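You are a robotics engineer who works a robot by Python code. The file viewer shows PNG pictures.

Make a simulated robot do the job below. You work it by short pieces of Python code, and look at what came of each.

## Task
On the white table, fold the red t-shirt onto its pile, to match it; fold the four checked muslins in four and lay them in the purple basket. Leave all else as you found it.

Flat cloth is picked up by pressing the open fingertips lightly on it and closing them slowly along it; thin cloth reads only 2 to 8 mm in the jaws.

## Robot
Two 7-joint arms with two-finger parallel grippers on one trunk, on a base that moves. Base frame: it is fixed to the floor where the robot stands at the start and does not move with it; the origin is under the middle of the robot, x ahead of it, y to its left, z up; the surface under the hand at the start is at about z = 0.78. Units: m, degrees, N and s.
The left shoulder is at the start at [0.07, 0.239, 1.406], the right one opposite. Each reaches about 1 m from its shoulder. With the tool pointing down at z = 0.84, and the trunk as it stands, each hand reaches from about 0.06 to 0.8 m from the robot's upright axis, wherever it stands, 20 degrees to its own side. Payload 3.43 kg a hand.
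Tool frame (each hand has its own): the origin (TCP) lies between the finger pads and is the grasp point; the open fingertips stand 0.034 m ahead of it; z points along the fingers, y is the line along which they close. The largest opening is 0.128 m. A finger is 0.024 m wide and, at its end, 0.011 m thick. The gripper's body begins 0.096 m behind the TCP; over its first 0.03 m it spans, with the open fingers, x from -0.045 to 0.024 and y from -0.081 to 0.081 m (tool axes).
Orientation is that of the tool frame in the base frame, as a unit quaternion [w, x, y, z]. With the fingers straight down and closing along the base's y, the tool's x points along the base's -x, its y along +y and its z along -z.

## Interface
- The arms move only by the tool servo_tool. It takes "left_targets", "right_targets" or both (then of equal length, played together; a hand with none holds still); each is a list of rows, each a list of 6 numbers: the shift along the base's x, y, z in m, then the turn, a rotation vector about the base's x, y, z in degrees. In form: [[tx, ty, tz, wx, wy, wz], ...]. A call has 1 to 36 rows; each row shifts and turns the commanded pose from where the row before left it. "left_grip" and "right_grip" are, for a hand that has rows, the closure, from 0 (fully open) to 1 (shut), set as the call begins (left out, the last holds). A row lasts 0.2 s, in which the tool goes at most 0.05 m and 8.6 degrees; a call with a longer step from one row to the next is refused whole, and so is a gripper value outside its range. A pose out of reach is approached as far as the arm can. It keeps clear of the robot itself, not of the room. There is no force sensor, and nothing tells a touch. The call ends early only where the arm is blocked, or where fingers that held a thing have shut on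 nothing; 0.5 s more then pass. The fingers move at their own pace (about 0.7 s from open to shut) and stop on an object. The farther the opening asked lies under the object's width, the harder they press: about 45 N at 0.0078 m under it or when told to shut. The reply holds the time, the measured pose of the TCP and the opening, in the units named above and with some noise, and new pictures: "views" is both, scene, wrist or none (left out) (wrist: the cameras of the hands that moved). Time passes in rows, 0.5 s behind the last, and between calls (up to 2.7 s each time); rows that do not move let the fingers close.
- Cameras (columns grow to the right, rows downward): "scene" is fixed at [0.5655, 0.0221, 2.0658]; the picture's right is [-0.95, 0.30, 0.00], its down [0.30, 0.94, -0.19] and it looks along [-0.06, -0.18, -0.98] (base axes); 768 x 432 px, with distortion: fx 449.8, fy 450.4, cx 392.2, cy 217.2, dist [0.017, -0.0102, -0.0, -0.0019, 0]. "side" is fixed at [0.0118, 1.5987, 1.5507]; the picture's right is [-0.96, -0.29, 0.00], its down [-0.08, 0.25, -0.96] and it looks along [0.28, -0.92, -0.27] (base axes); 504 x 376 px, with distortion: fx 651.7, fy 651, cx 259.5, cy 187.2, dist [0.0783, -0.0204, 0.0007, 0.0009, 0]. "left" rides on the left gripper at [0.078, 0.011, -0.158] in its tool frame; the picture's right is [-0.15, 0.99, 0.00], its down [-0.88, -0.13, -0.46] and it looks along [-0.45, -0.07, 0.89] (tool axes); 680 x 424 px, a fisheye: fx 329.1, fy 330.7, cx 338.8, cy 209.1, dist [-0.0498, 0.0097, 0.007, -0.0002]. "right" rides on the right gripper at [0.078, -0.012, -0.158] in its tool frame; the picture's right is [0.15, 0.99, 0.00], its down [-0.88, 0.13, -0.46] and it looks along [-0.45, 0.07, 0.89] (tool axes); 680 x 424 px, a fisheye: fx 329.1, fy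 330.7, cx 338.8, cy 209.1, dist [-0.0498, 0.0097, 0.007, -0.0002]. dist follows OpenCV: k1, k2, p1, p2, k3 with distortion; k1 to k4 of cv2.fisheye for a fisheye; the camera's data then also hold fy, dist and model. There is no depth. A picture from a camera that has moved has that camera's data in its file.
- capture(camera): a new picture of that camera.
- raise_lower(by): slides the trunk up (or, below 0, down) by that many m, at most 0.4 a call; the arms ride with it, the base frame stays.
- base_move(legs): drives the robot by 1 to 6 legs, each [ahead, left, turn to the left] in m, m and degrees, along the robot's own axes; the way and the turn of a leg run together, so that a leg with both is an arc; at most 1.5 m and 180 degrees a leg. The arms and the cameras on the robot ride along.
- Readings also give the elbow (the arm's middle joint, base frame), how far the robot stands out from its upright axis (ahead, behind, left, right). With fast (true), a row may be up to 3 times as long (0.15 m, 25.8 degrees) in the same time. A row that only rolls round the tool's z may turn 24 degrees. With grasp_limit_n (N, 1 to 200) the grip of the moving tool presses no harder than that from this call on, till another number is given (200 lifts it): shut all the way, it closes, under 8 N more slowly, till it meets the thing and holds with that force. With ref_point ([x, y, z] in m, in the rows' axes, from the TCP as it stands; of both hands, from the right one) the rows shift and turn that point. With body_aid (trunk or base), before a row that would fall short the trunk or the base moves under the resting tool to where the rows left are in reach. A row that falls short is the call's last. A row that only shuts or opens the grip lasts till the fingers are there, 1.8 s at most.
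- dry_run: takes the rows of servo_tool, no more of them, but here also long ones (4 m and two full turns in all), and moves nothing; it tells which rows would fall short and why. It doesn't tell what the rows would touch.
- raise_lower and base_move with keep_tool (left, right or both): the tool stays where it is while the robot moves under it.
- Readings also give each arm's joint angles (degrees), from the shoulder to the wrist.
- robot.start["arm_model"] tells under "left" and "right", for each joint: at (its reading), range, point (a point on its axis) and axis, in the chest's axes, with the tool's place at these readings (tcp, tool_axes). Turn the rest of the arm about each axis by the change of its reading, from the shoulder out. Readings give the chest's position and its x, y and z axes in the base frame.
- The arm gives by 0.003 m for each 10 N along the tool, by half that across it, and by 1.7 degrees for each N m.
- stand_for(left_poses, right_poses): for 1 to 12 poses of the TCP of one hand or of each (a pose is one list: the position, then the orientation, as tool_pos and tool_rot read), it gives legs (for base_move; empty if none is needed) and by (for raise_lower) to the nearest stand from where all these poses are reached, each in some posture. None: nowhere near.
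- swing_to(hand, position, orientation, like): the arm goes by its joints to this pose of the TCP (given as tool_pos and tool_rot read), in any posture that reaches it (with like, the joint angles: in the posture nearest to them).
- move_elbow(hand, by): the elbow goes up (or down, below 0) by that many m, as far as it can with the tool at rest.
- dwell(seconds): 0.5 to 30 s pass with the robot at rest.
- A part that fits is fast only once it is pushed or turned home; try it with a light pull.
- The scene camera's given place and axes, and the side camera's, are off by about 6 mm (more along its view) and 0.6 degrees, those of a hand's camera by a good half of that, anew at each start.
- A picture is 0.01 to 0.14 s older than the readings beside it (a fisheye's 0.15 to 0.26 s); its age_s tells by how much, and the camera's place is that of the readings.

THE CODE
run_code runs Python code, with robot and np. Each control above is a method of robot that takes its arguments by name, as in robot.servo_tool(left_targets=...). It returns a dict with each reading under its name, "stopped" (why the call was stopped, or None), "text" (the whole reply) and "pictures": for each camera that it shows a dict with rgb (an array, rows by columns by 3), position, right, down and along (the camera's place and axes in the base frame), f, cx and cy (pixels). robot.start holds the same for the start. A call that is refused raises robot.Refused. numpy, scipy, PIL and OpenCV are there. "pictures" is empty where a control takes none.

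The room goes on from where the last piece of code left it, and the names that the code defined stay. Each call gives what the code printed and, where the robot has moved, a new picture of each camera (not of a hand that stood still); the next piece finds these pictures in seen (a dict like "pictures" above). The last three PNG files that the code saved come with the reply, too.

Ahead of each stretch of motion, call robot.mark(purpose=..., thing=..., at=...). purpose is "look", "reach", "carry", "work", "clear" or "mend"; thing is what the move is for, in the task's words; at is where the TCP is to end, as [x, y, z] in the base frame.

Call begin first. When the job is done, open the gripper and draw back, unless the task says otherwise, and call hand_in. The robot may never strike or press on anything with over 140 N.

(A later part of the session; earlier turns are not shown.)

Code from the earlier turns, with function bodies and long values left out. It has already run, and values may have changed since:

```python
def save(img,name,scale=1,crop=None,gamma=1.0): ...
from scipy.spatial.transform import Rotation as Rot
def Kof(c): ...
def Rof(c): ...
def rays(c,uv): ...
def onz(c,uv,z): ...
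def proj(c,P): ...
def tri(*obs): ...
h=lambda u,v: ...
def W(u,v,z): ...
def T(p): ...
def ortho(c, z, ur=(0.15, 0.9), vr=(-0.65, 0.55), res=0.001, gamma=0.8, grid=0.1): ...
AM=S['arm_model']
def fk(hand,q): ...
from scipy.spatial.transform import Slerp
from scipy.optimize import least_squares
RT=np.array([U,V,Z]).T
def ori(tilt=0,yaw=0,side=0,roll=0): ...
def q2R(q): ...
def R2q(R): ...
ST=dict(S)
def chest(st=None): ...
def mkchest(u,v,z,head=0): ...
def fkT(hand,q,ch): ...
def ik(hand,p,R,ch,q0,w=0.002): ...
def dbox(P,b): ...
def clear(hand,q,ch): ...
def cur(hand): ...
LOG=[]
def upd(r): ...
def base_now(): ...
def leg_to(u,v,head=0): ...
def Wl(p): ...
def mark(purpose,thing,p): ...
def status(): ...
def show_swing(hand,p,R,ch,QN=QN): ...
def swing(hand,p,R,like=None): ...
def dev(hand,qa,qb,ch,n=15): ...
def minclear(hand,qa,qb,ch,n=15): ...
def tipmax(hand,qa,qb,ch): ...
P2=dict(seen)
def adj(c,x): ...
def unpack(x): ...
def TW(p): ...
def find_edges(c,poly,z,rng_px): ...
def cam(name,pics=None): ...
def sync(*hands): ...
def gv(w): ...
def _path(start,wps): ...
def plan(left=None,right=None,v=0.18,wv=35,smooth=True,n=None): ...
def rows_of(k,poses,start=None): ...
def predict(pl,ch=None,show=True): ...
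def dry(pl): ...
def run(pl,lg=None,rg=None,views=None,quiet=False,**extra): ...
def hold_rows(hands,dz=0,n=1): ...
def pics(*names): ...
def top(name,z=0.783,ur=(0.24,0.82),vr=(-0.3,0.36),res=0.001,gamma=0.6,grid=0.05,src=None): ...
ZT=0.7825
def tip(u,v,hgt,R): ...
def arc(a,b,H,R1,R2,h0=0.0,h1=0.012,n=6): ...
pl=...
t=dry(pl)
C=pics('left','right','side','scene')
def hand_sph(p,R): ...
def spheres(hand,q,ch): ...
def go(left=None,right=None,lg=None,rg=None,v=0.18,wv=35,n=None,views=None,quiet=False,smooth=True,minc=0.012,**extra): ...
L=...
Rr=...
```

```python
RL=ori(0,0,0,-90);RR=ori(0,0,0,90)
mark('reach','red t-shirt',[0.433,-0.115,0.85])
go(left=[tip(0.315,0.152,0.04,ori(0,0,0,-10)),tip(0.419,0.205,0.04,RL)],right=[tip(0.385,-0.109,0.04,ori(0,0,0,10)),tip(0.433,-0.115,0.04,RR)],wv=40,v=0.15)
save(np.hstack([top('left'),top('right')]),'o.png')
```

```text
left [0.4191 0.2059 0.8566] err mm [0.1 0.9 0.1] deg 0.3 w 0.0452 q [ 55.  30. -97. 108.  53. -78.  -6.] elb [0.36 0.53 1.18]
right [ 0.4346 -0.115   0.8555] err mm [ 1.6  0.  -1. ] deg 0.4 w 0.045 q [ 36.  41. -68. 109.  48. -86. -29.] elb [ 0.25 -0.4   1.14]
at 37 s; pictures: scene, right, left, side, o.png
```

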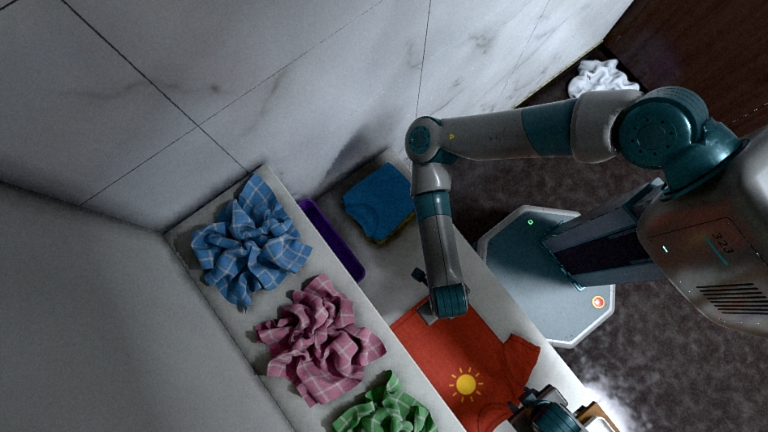

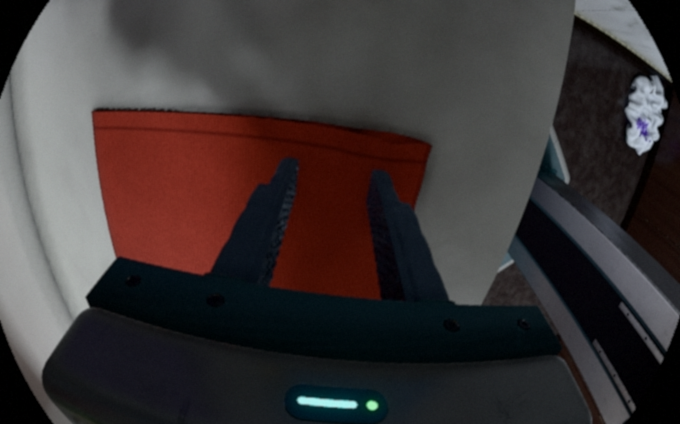

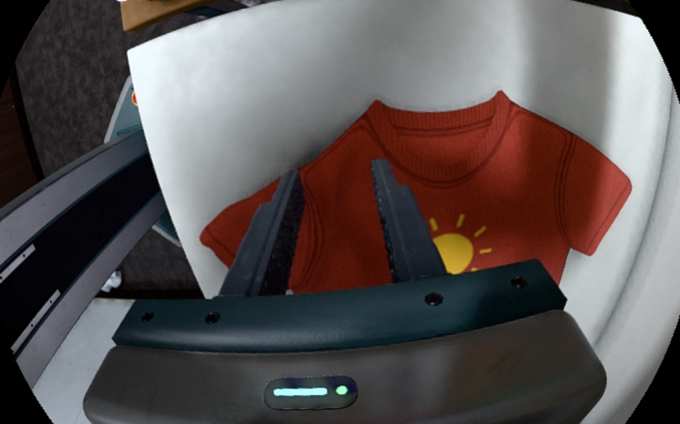

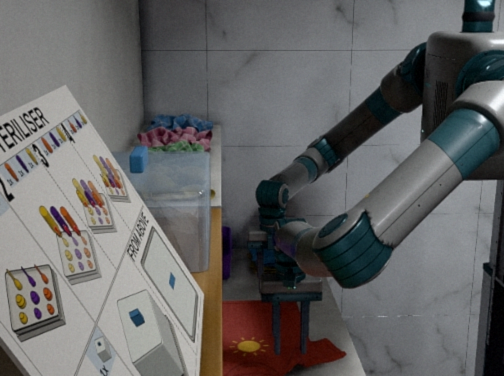

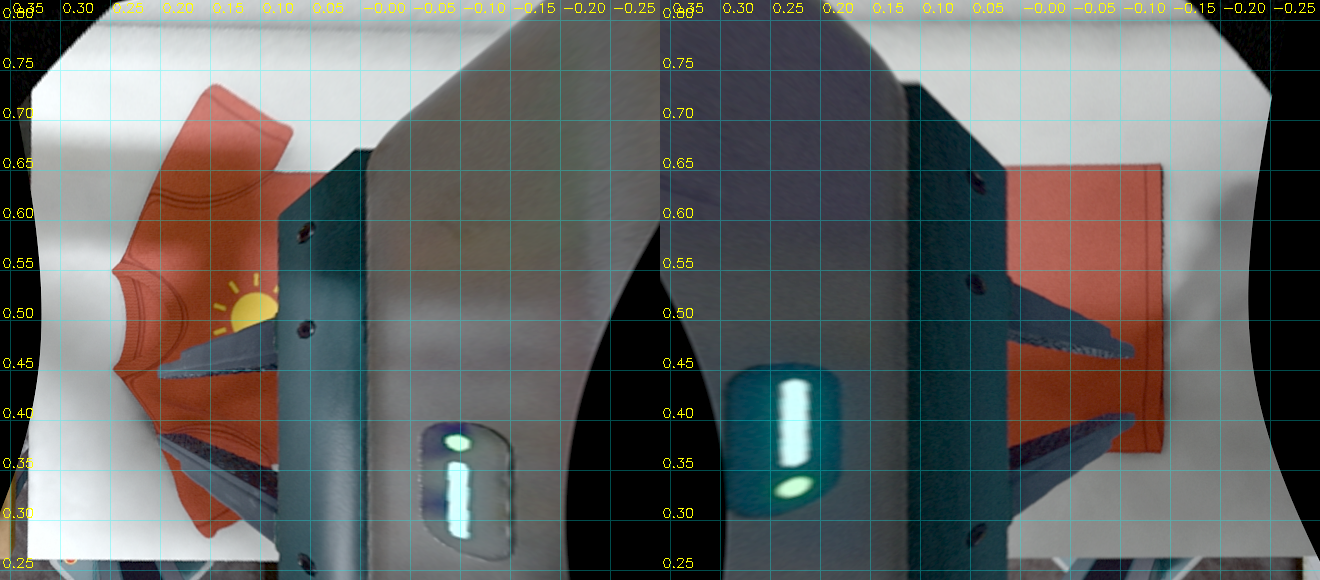

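```python
def pinch(hands,n1=5,ease=0.001,F=30):
    kw={k[0]+'g':0 for k in hands}
    run(hold_rows(hands,0,n1),grasp_limit_n=7.5,quiet=True,**kw); print('mid',[ST[k+'_width'] for k in hands])
    return run(hold_rows(hands,ease,3),grasp_limit_n=F,**kw)
mark('reach','red t-shirt',[0.427,-0.122,0.8145])
go(left=[tip(0.417,0.196,0.015,RL),tip(0.417,0.196,-0.002,RL)],right=[tip(0.427,-0.122,0.015,RR),tip(0.427,-0.122,-0.002,RR)],v=[0.1,0.05])
mark('work','red t-shirt',[0.427,-0.122,0.8155])
pinch(('left','right'))
save(np.hstack([top('left'),top('right')]),'o.png')
```

```text
left [0.4176 0.1969 0.8166] err mm [0.6 0.9 2.1] deg 0.2 w 0.0452 q [ 52.  28. -98. 103.  50. -75.  -7.] elb [0.35 0.51 1.16]
right [ 0.4286 -0.1216  0.8167] err mm [1.6 0.4 2.2] deg 0.4 w 0.045 q [ 33.  41. -69. 105.  46. -82. -30.] elb [ 0.24 -0.4   1.12]
mid [0.0044, 0.0049]
left [0.4181 0.1965 0.8167] err mm [1.1 0.5 1.2] deg 0.5 w 0.004 q [ 52.  28. -97. 102.  51. -75.  -7.] elb [0.35 0.51 1.16]
right [ 0.4286 -0.1212  0.8167] err mm [1.6 0.8 1.2] deg 0.3 w 0.0044 q [ 33.  41. -69. 105.  45. -82. -30.] elb [ 0.24 -0.4   1.12]
at 43 s; pictures: scene, right, left, side, o.png
```

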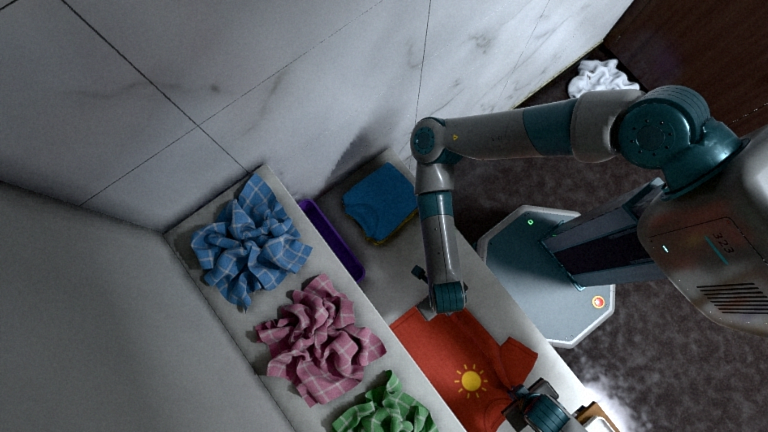

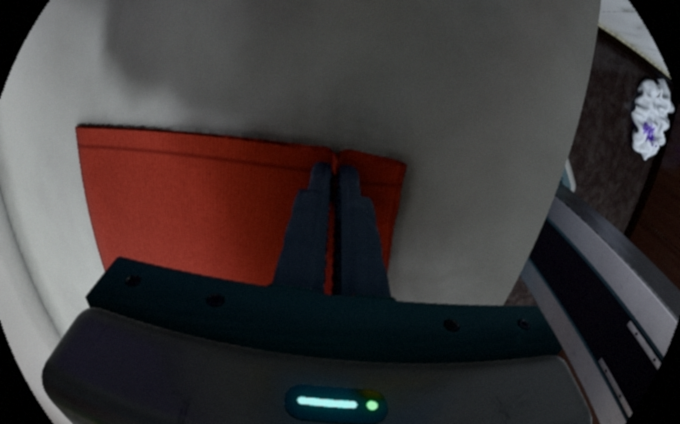

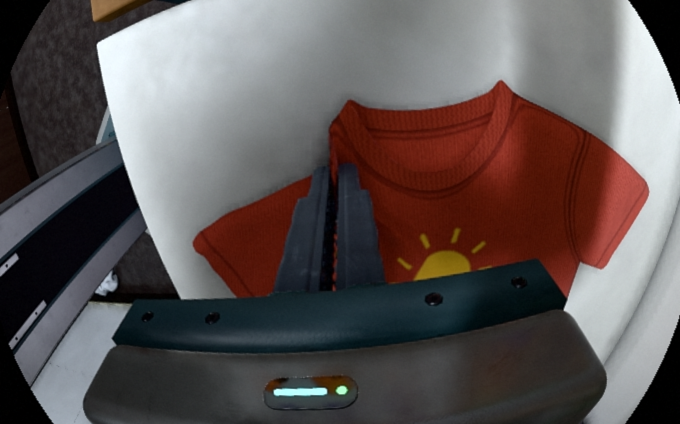

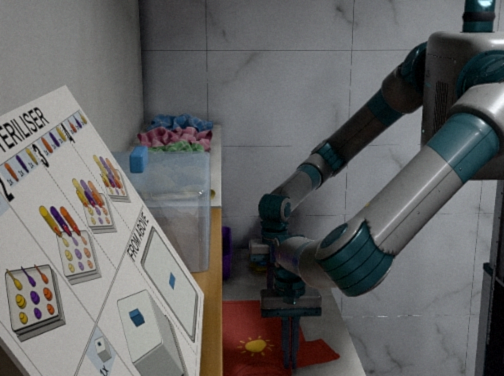

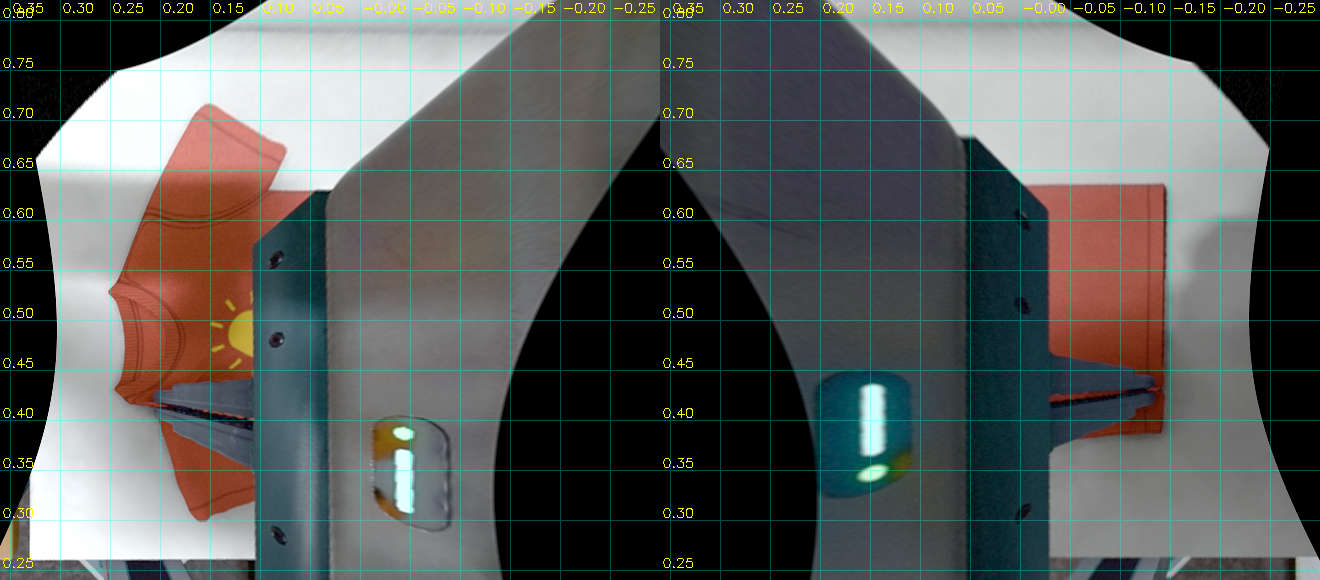

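```python
def both(u,hgt,tilt,vl,vr,du=0,rl=-90,rr=90):
    return tip(u,vl,hgt,ori(tilt,0,0,rl)),tip(u+du,vr,hgt,ori(tilt,0,0,rr))
W_=[both(0.435,0.06,5,0.197,-0.122,0.006),both(0.485,0.155,20,0.197,-0.122,0.0)]
mark('work','red t-shirt',W_[-1][1][0])
go(left=[w[0] for w in W_],right=[w[1] for w in W_],v=0.12)
```

```text
left [0.4748 0.1978 0.9697] err mm [1.5 0.8 0.3] deg 0.5 w 0.0038 q [ 63.  31. -95. 122.  40. -88.   4.] elb [0.38 0.53 1.23]
right [ 0.4751 -0.1224  0.9688] err mm [ 1.8 -0.4 -0.6] deg 0.2 w 0.0042 q [ 39.  47. -65. 126.  36. -90. -21.] elb [ 0.25 -0.43  1.17]
at 46 s; pictures: scene, right, left, side
```

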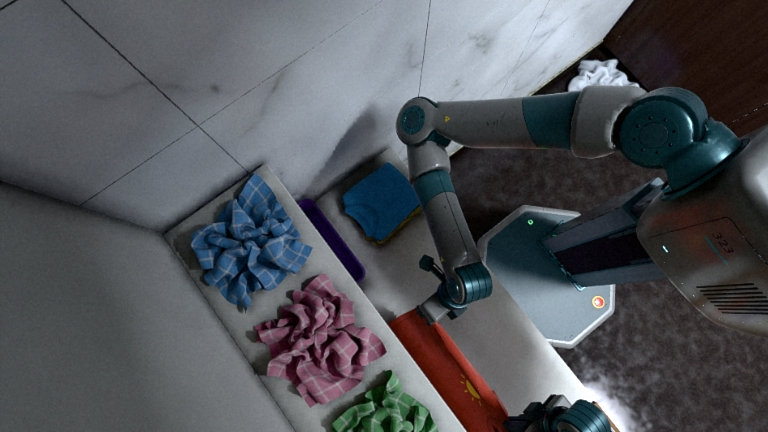

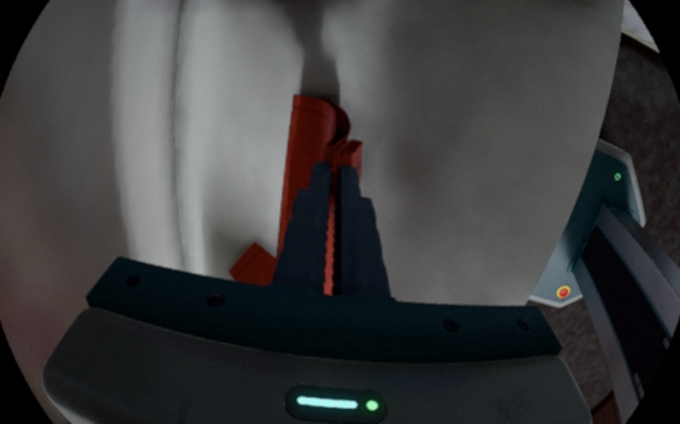

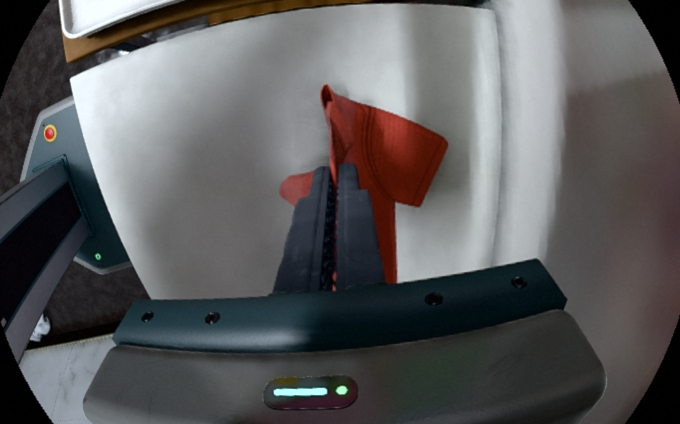

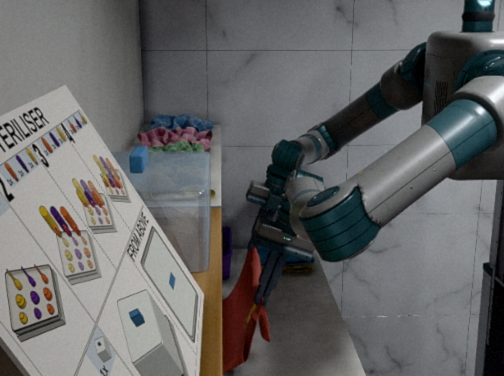

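```python
C=pics('left','right','side','scene')
save(C['left']['rgb'],'l.png',4,crop=(230,60,500,300),gamma=0.6)
save(C['side']['rgb'],'d.png',7,crop=(200,230,340,376),gamma=0.6)
save(C['right']['rgb'],'r.png',4,crop=(210,60,480,300),gamma=0.6)
print(tri((cam('left',C),(280,190)),(cam('side',C),(269,341))))
for k in('left','right'): print(proj(cam('side',C),TW(cur(k)[0]+0.034*cur(k)[1][:,2])))
```

```text
(array([0.3777, 0.3055, 0.8198]), [0.0014, 0.0014])
[259.6045 301.6189]
[252.0565 248.5887]
at 46 s; pictures: l.png, d.png, r.png
```

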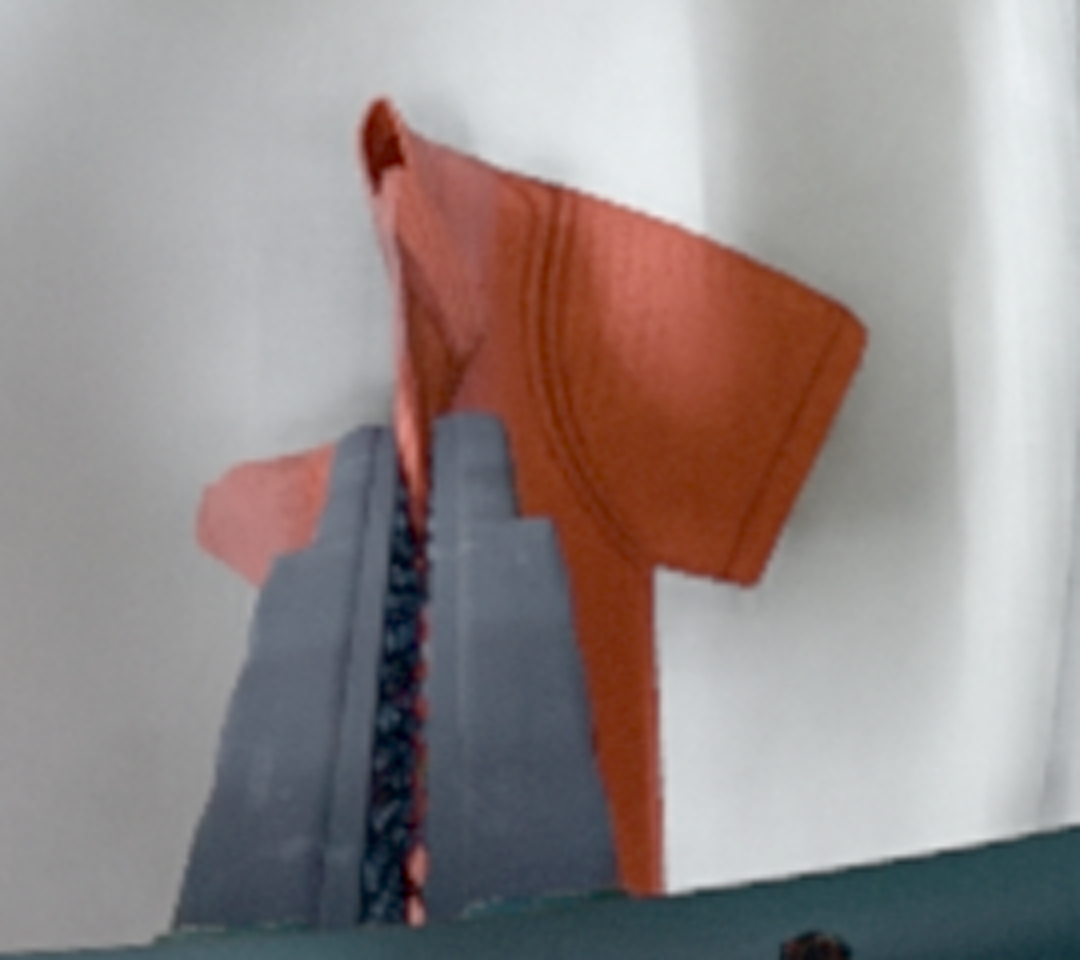

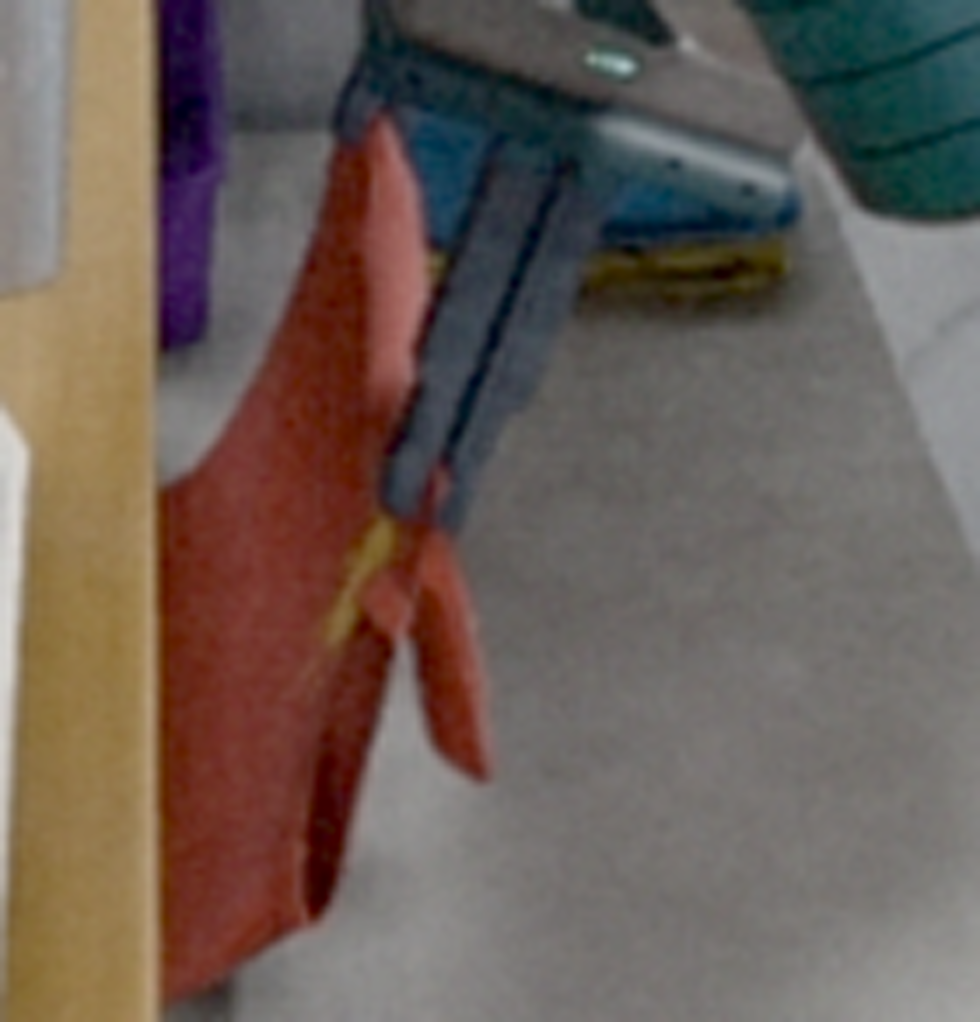

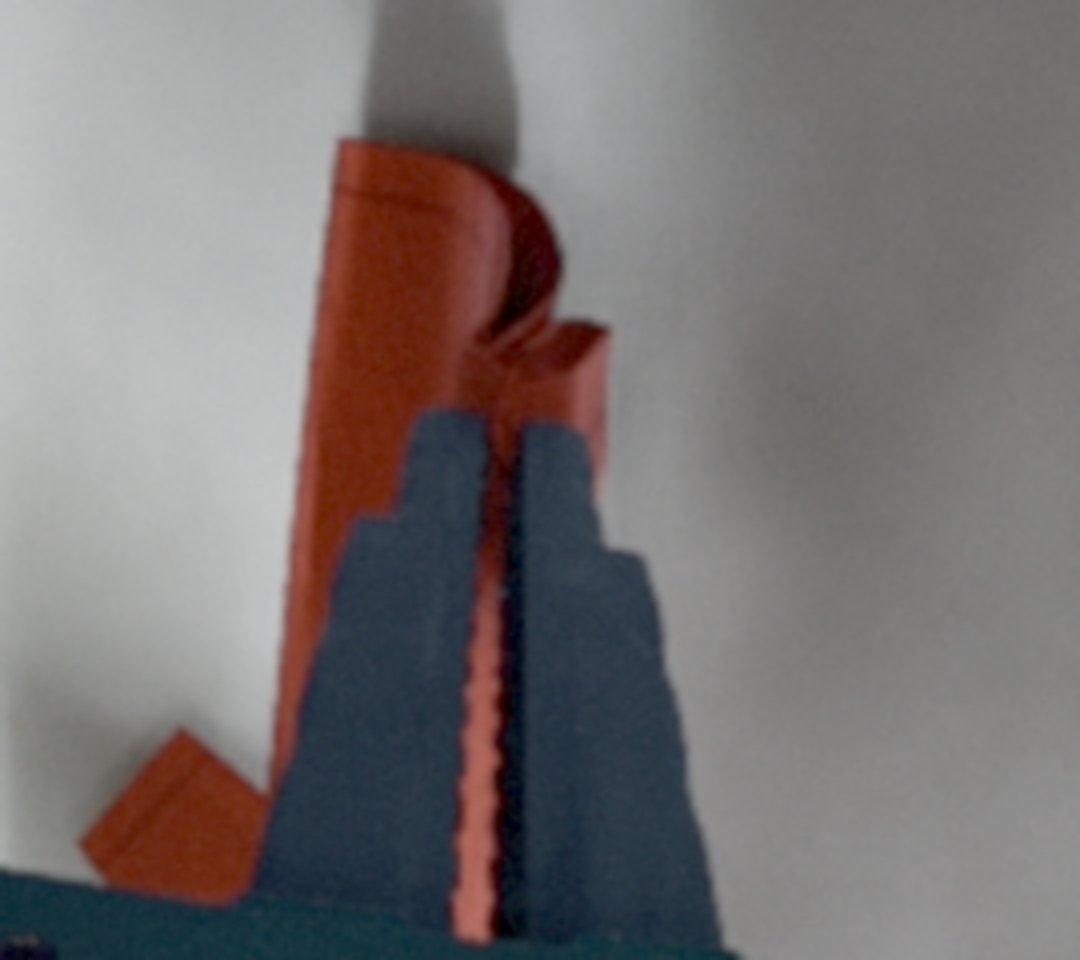

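```python
def replay(k,a,b,n=10):
    q=np.array(a[k+'_joint angles']); ch=chest(b)
    p0,p1=T(a[k+'_tool_pos']),T(b[k+'_tool_pos']); sl=Slerp([0,1],Rot.from_matrix([RT.T@q2R(a[k+'_tool_rot']),RT.T@q2R(b[k+'_tool_rot'])]))
    for t in np.linspace(0,1,n+1)[1:]: q,e=ik(k,p0+(p1-p0)*t,sl(t).as_matrix(),ch,q)
    return q
for i in range(5,len(LOG)):
    for k in('left','right'):
        if np.linalg.norm(np.array(LOG[i][k+'_tool_pos'])-LOG[i-1][k+'_tool_pos'])>0.02:
            print(i,k,replay(k,LOG[i-1],LOG[i]).round(),np.round(LOG[i][k+'_joint angles']))
W_=[both(0.458,0.120,32,0.197,-0.123),both(0.405,0.092,42,0.197,-0.123),both(0.352,0.040,45,0.197,-0.123),both(0.322,0.013,45,0.197,-0.123)]
pl=plan(left=[w[0] for w in W_],right=[w[1] for w in W_],v=0.10);predict(pl);print(dry(pl))
```

```text
5 left [  18.   20.  -64.  111.   26. -101.   68.] [  17.   19.  -63.  112.   25. -101.   67.]
5 right [   3.   16.  -21.  109.   16. -105.   26.] [   2.   16.  -21.  110.   16. -105.   26.]
8 left [  43.    5.  -53.   58.   50. -102.   41.] [ 49.   8. -68.  59.  64. -95.  46.]
8 right [  26.   16.  -31.   80.   37. -115.   29.] [  29.   21.  -40.   81.   46. -110.   35.]
9 left [ 29.  24. -79. 113.  33. -94.  81.] [ 30.  24. -80. 113.  33. -94.  82.]
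9 right [ 11.  31. -41. 111.  30. -97.  46.] [ 15.  35. -49. 112.  34. -94.  52.]
11 left [ 55.  30. -97. 108.  54. -78.  -6.] [ 55.  30. -97. 108.  53. -78.  -6.]
11 right [ 36.  41. -69. 109.  48. -86. -29.] [ 36.  41. -68. 109.  48. -86. -29.]
12 left [ 52.  28. -98. 102.  51. -75.  -8.] [ 52.  28. -98. 103.  50. -75.  -7.]
12 right [ 33.  41. -69. 104.  46. -81. -31.] [ 33.  41. -69. 105.  46. -82. -30.]
15 left [ 62.  31. -94. 122.  40. -88.   3.] [ 63.  31. -95. 122.  40. -88.   4.]
15 right [ 39.  46. -65. 126.  36. -90. -22.] [ 39.  47. -65. 126.  36. -90. -21.]
left 14 rows; ik err 0.0 end q [  36.   25. -120.  119.  -21. -100.   25.] elb [0.26 0.5  1.07] {}
right 14 rows; ik err 0.0 end q [  5.  48. -80. 123. -35. -74.   3.] elb [ 0.07 -0.44  1.1 ] {'wall': 0.032}
every row is in reach
at 46 s; pictures: scene, side
```

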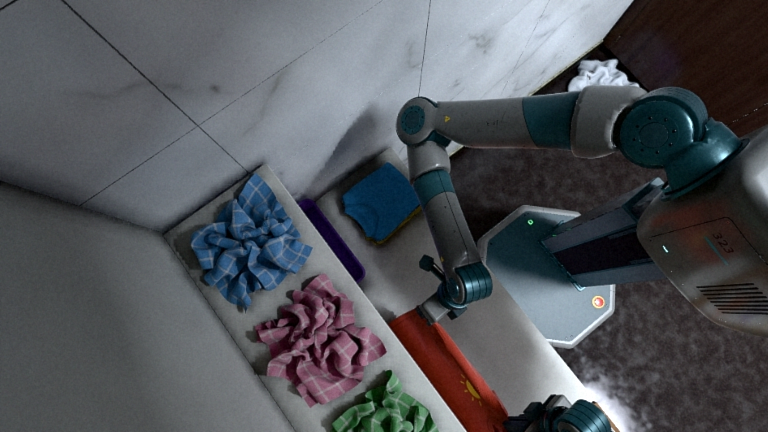

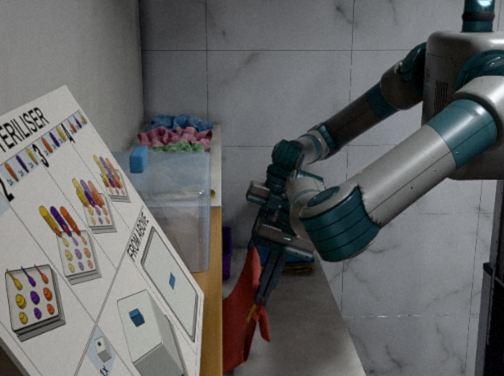

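```python
mark('work','red t-shirt',W_[-1][1][0])
run(pl)
save(np.hstack([top('scene'),top('left')]),'o.png')
C=pics('side');save(C['side']['rgb'],'d.png',6,crop=(200,230,400,376),gamma=0.6)
```

```text
left [0.2986 0.1978 0.8203] err mm [0.6 0.8 0.8] deg 0.6 w 0.0038 q [  36.   26. -120.  119.  -21. -101.   25.] elb [0.26 0.5  1.07]
right [ 0.2996 -0.1227  0.8195] err mm [ 1.7  0.3 -0. ] deg 0.3 w 0.0042 q [  5.  48. -81. 123. -34. -74.   4.] elb [ 0.07 -0.44  1.1 ]
at 49 s; pictures: scene, right, left, side, o.png, d.png
```

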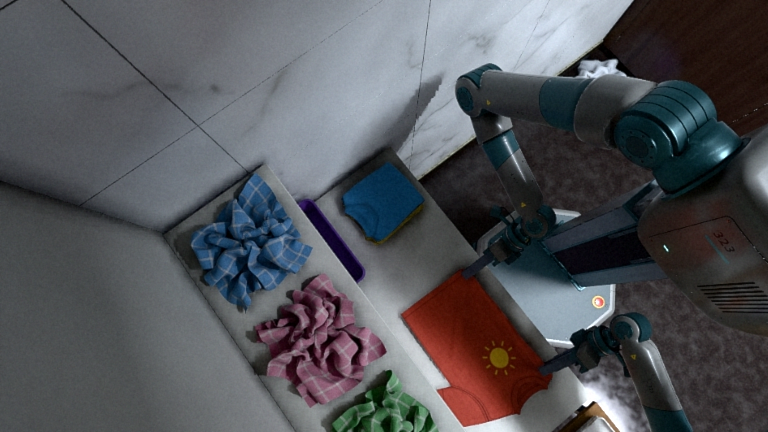

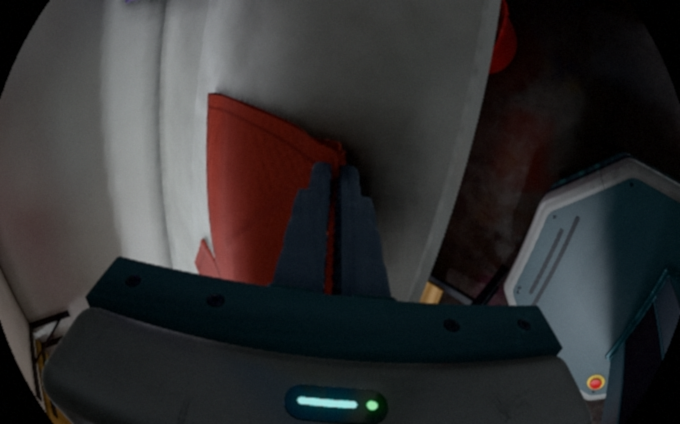

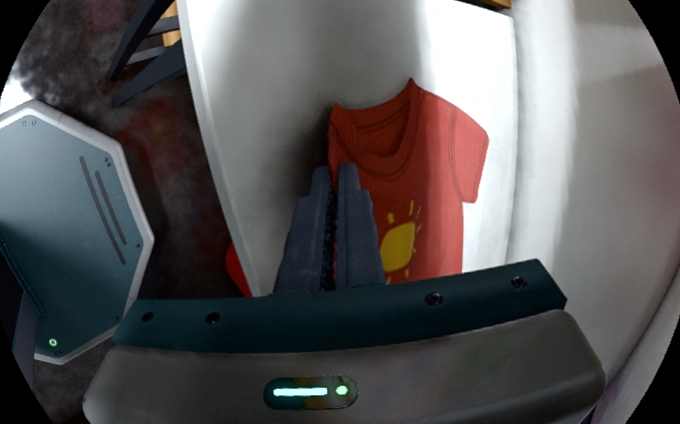

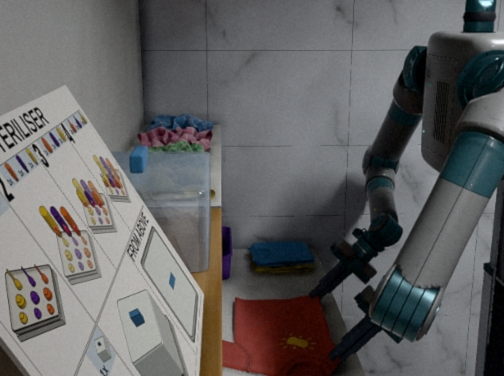

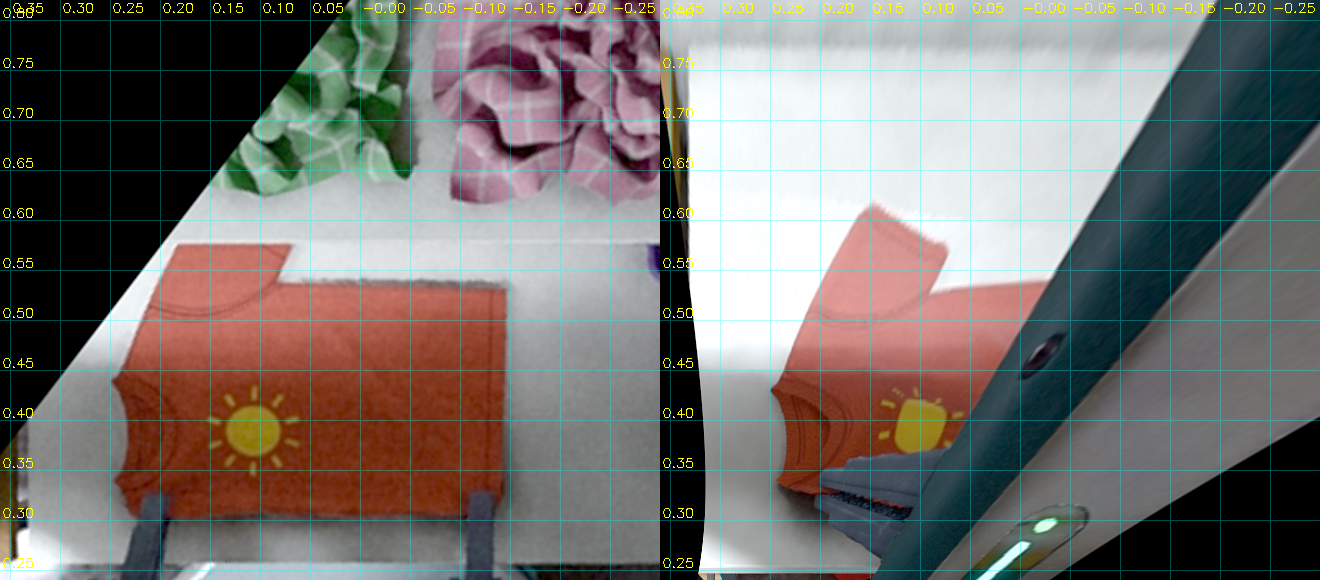

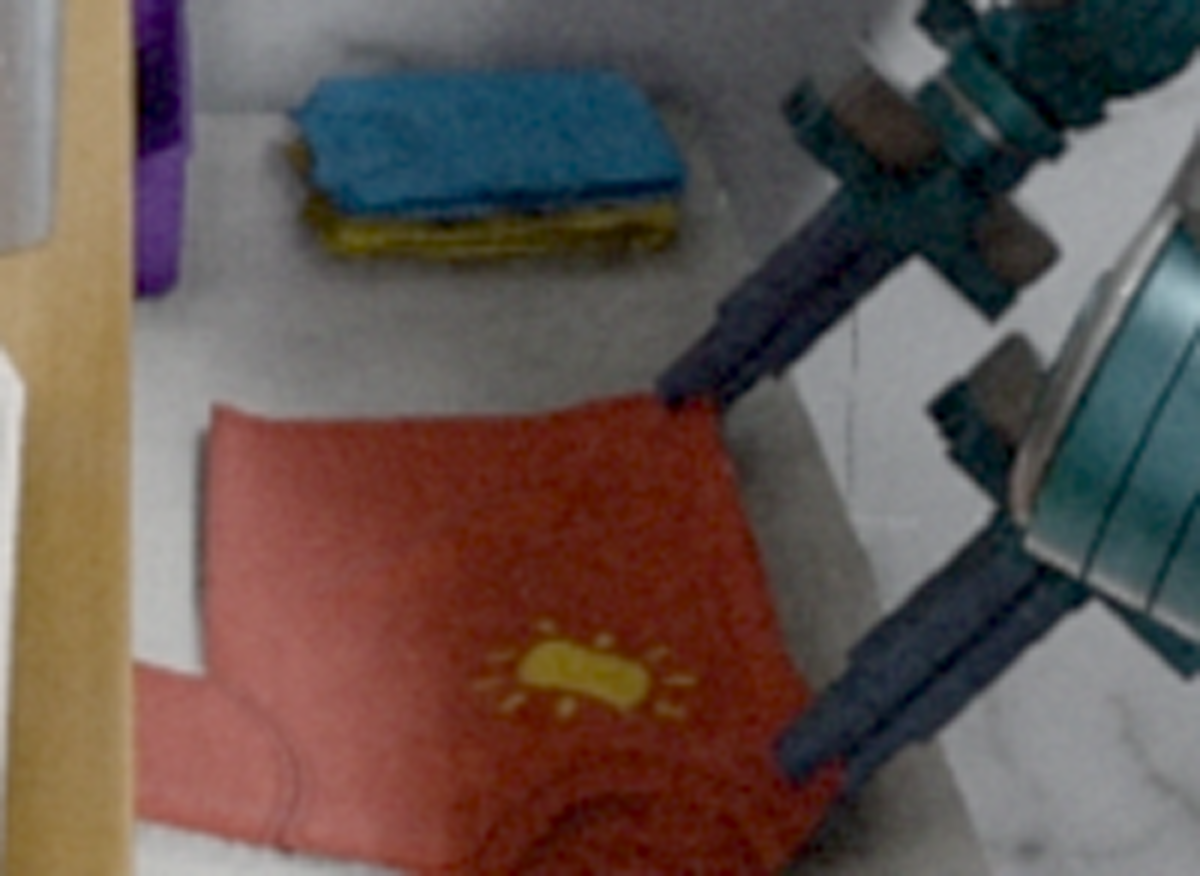

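```python
mark('clear','red t-shirt',[0.27,-0.123,0.85])
run(hold_rows(('left','right'),0.003,1),lg=0.02,rg=0.02,quiet=True)
W_=[both(0.285,0.03,45,0.197,-0.123),both(0.30,0.07,30,0.197,-0.123)]
go(left=[w[0] for w in W_],right=[w[1] for w in W_],v=0.12,quiet=True)
mark('reach','red t-shirt',[0.473,-0.123,0.86])
W_=[both(0.473,0.045,0,0.197,-0.123)]
go(left=[w[0] for w in W_],right=[w[1] for w in W_],lg=0.045,rg=0.045,v=0.18)
save(np.hstack([top('scene',0.786,ur=(0.24,0.66)),top('left',0.786,ur=(0.24,0.66)),top('right',0.786,ur=(0.24,0.66))]),'o.png')
C=pics('side');save(C['side']['rgb'],'d.png',6,crop=(200,230,400,376),gamma=0.6)
```

```text
clearance {('right', 'wall'): 0.024}
clearance {('right', 'wall'): 0.025}
left [0.473  0.198  0.8621] err mm [-0.   1.   0.6] deg 0.2 w 0.0448 q [ 52.  28. -86. 100.  54. -83. -16.] elb [0.35 0.51 1.16]
right [ 0.4736 -0.1227  0.8619] err mm [0.6 0.3 0.4] deg 0.2 w 0.045 q [ 38.  40. -66. 104.  50. -86. -33.] elb [ 0.27 -0.39  1.14]
at 54 s; pictures: scene, right, left, side, o.png, d.png
```

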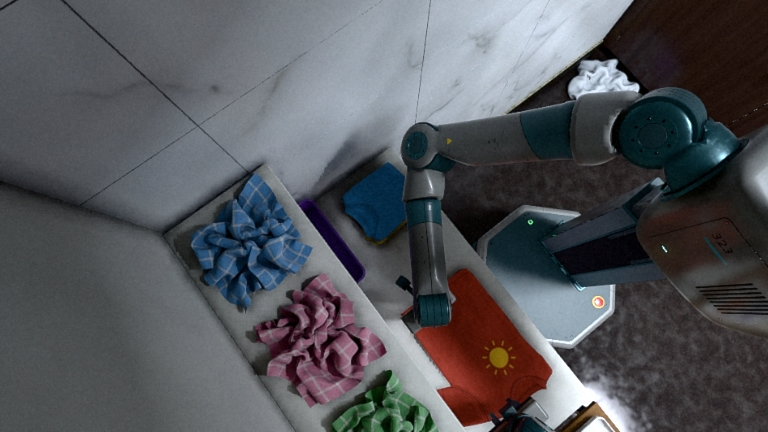

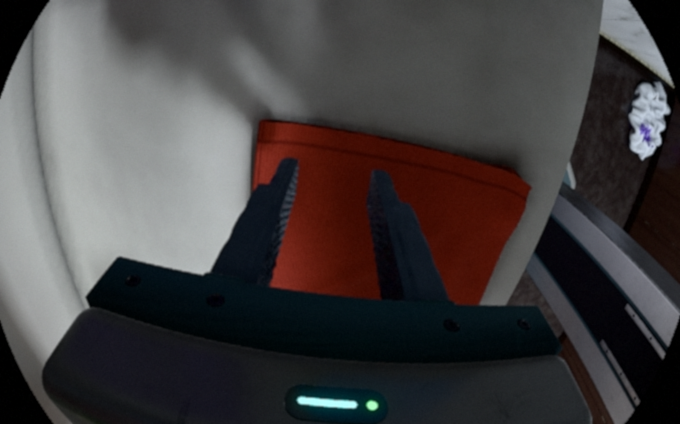

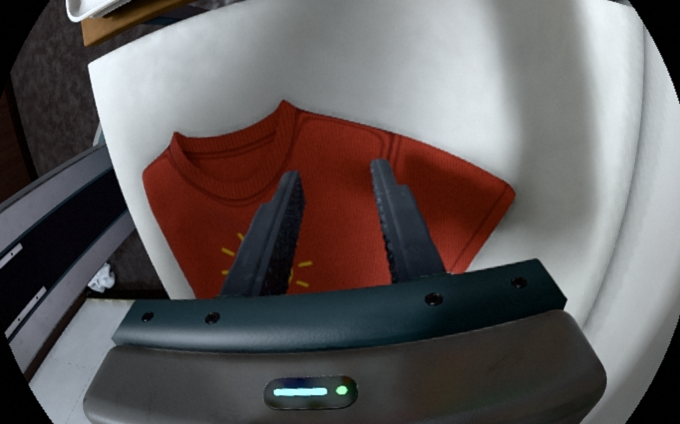

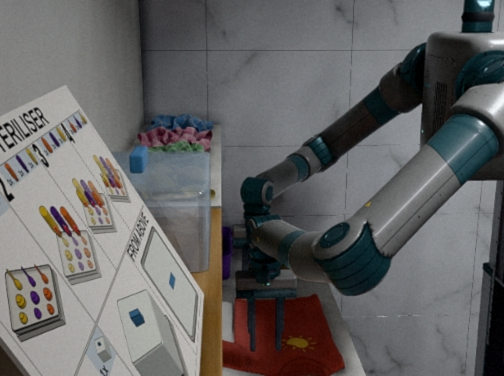

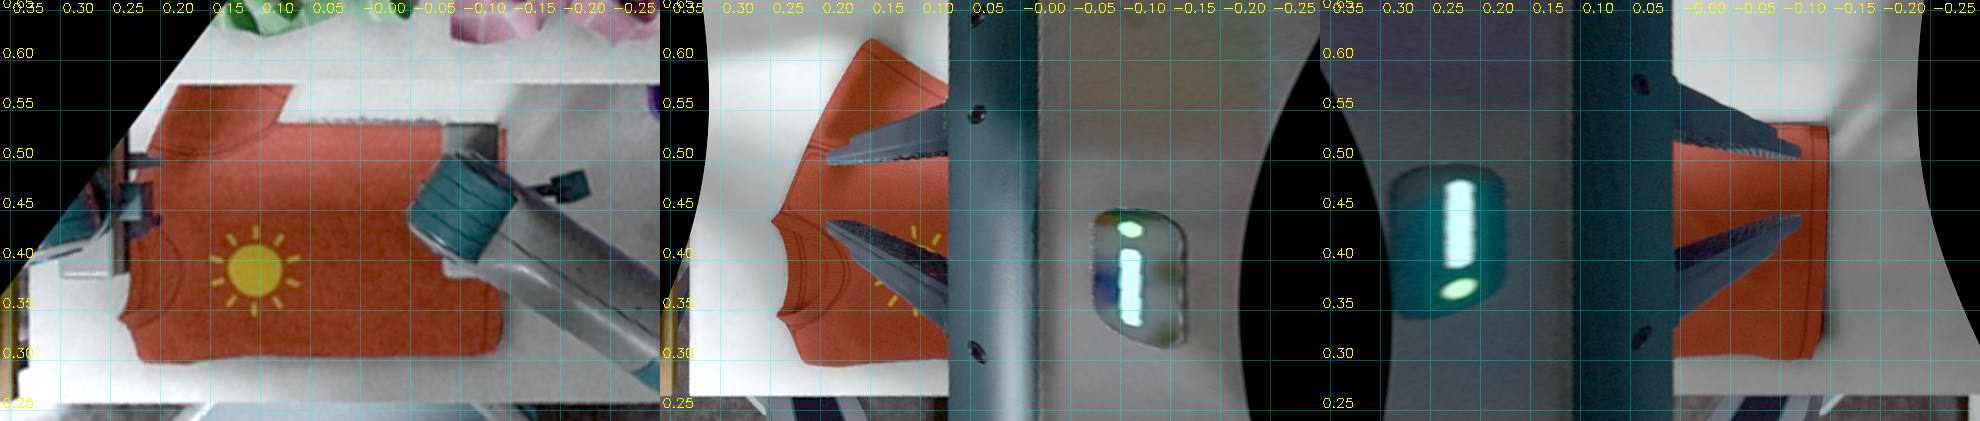

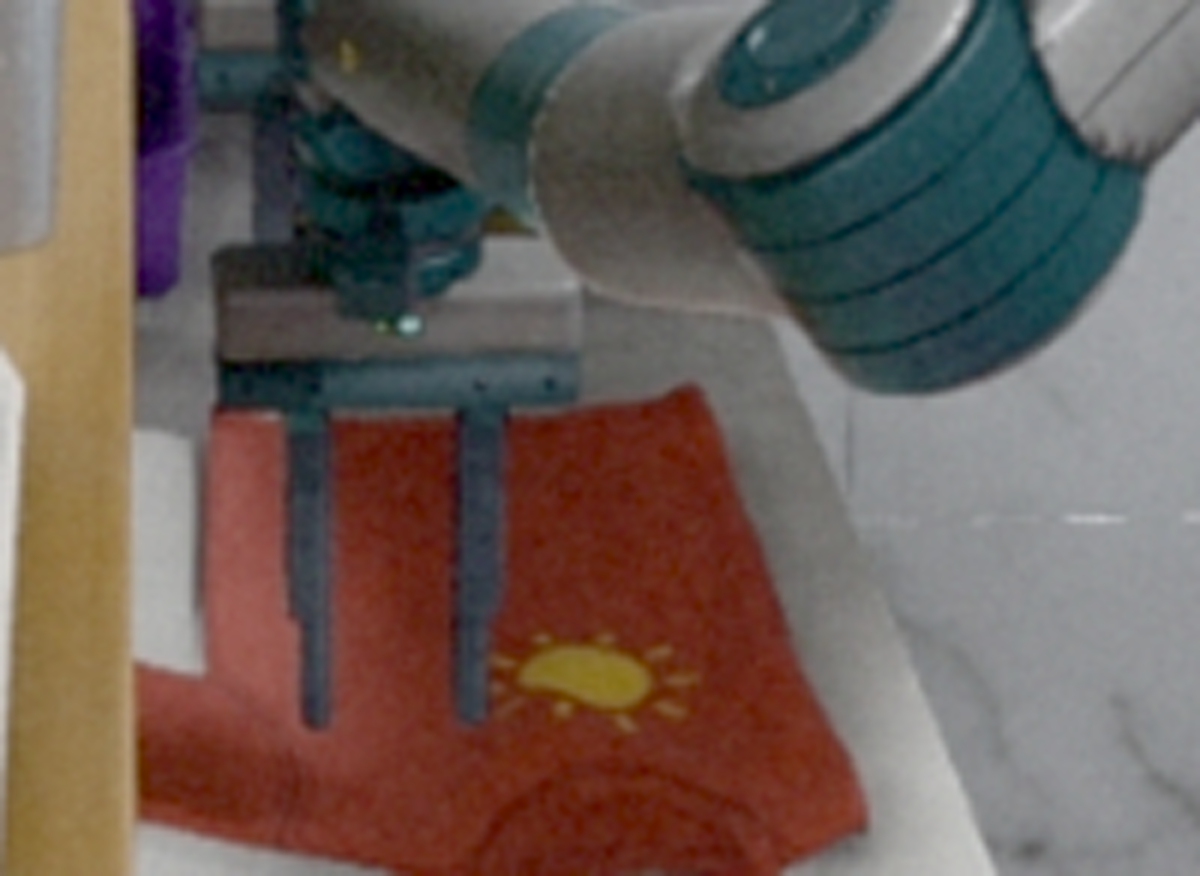

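```python
def ik(hand,p,R,ch,q0,w=0.002):
    rg=np.array(AM[hand]['range'],float); rg[5]=[-109,109]; rg[3,1]=141; rg[2]=[-141,141]
    q0=np.array(q0,float); qs=np.clip(q0,rg[:,0]+.01,rg[:,1]-.01)
    def f(q):
        a,B,_,_=fkT(hand,q,ch)
        return np.r_[(a-p)*10,Rot.from_matrix(B@R.T).as_rotvec()*3,np.radians(q-q0)*w*10]
    r=least_squares(f,qs,bounds=(rg[:,0],rg[:,1]))
    return r.x, float(np.linalg.norm(r.fun[:6]))/10
mark('reach','red t-shirt',[0.469,-0.123,0.8145])
go(left=[tip(0.471,0.197,0.015,RL),tip(0.471,0.197,-0.0018,RL)],right=[tip(0.469,-0.123,0.015,RR),tip(0.469,-0.123,-0.0018,RR)],v=[0.1,0.05])
mark('work','red t-shirt',[0.469,-0.123,0.8155])
pinch(('left','right'))
UP=[both(u_,h_,t_,0.197,-0.123) for u_,h_,t_ in((0.44,0.065,3),(0.385,0.118,5),(0.325,0.143,5),(0.297,0.139,0))]
DN=[both(u_,h_,t_,0.197,-0.123) for u_,h_,t_ in((0.315,0.113,-18),(0.372,0.085,-35),(0.425,0.038,-43),(0.458,0.016,-43))]
pl=plan(left=[w[0] for w in UP],right=[w[1] for w in UP],v=0.10);predict(pl);print(dry(pl))
pl=plan(left=[w[0] for w in UP+DN],right=[w[1] for w in UP+DN],v=0.10);predict(pl);print(dry(pl))
```

```text
left [0.4712 0.198  0.8167] err mm [0.2 1.  2. ] deg 0.2 w 0.0448 q [ 49.  26. -88.  94.  52. -78. -18.] elb [0.34 0.5  1.15]
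right [ 0.47   -0.1228  0.8166] err mm [1.  0.2 1.9] deg 0.2 w 0.045 q [ 36.  38. -68.  99.  47. -81. -35.] elb [ 0.26 -0.38  1.13]
mid [0.0046, 0.0036]
left [0.4721 0.1981 0.8168] err mm [1.1 1.1 1.1] deg 0.5 w 0.0042 q [ 49.  26. -88.  94.  52. -78. -18.] elb [0.34 0.5  1.15]
right [ 0.4698 -0.1227  0.8168] err mm [0.8 0.3 1.1] deg 0.5 w 0.0034 q [ 36.  38. -68.  99.  48. -81. -35.] elb [ 0.26 -0.38  1.13]
left 14 rows; ik err 0.0 end q [  48.   31.  -88.  135.   50. -100.   10.] elb [0.33 0.53 1.15] {}
right 14 rows; ik err 0.0 end q [  31.   50.  -67.  140.   48. -100.  -11.] elb [ 0.21 -0.45  1.16] {'wall': 0.031}
every row is in reach
left 26 rows; ik err 0.0 end q [  53.    6.  -82.   40.   87. -100.  -56.] elb [0.39 0.35 1.15] {'shelf': 0.031}
right 26 rows; ik err 0.0 end q [  49.   18.  -69.   47.   76. -106.  -63.] elb [ 0.36 -0.24  1.14] {'shelf': 0.031, 'wall': 0.031}
every row is in reach
at 60 s; pictures: scene, right, left, side
```

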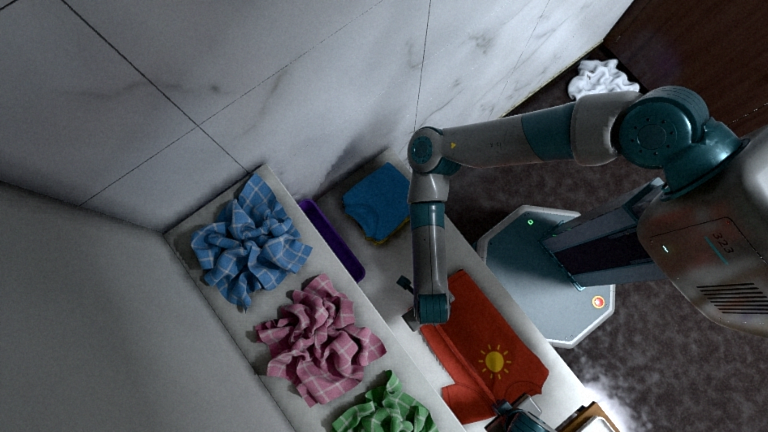

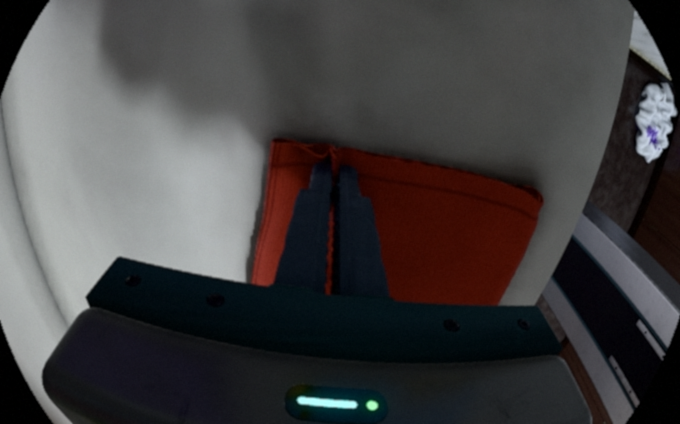

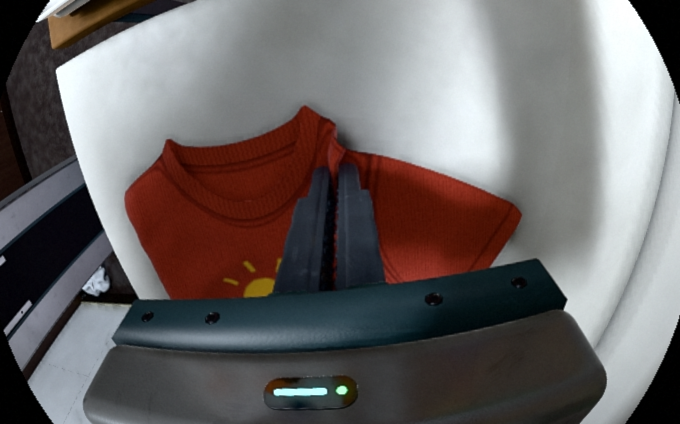

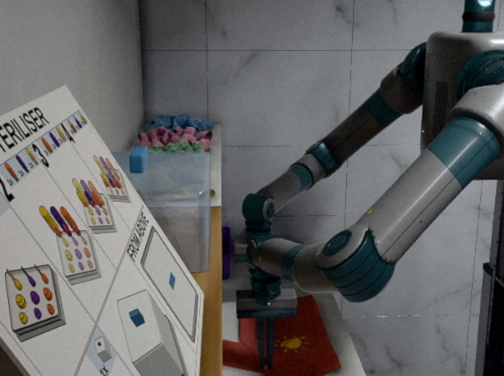

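```python
UP=[both(u_,h_,t_,0.197,-0.123) for u_,h_,t_ in((0.45,0.065,3),(0.398,0.118,5),(0.34,0.143,5),(0.312,0.141,0))]
mark('work','red t-shirt',UP[-1][1][0])
go(left=[w[0] for w in UP],right=[w[1] for w in UP],v=0.10)
C=pics('side','left');save(C['side']['rgb'],'d.png',6,crop=(200,230,400,376),gamma=0.6);save(C['left']['rgb'],'l.png',3,crop=(200,40,560,320),gamma=0.6)
```

```text
clearance {('right', 'wall'): 0.033}
left [0.3126 0.1983 0.9579] err mm [0.6 1.3 0.4] deg 0.3 w 0.0042 q [  50.   31.  -87.  134.   52. -100.    9.] elb [0.33 0.53 1.16]
right [ 0.3133 -0.1231  0.9574] err mm [ 1.3 -0.1 -0.1] deg 0.1 w 0.0034 q [ 34.  50. -67. 139.  50. -99. -12.] elb [ 0.22 -0.45  1.16]
at 63 s; pictures: scene, right, left, side, d.png, l.png
```

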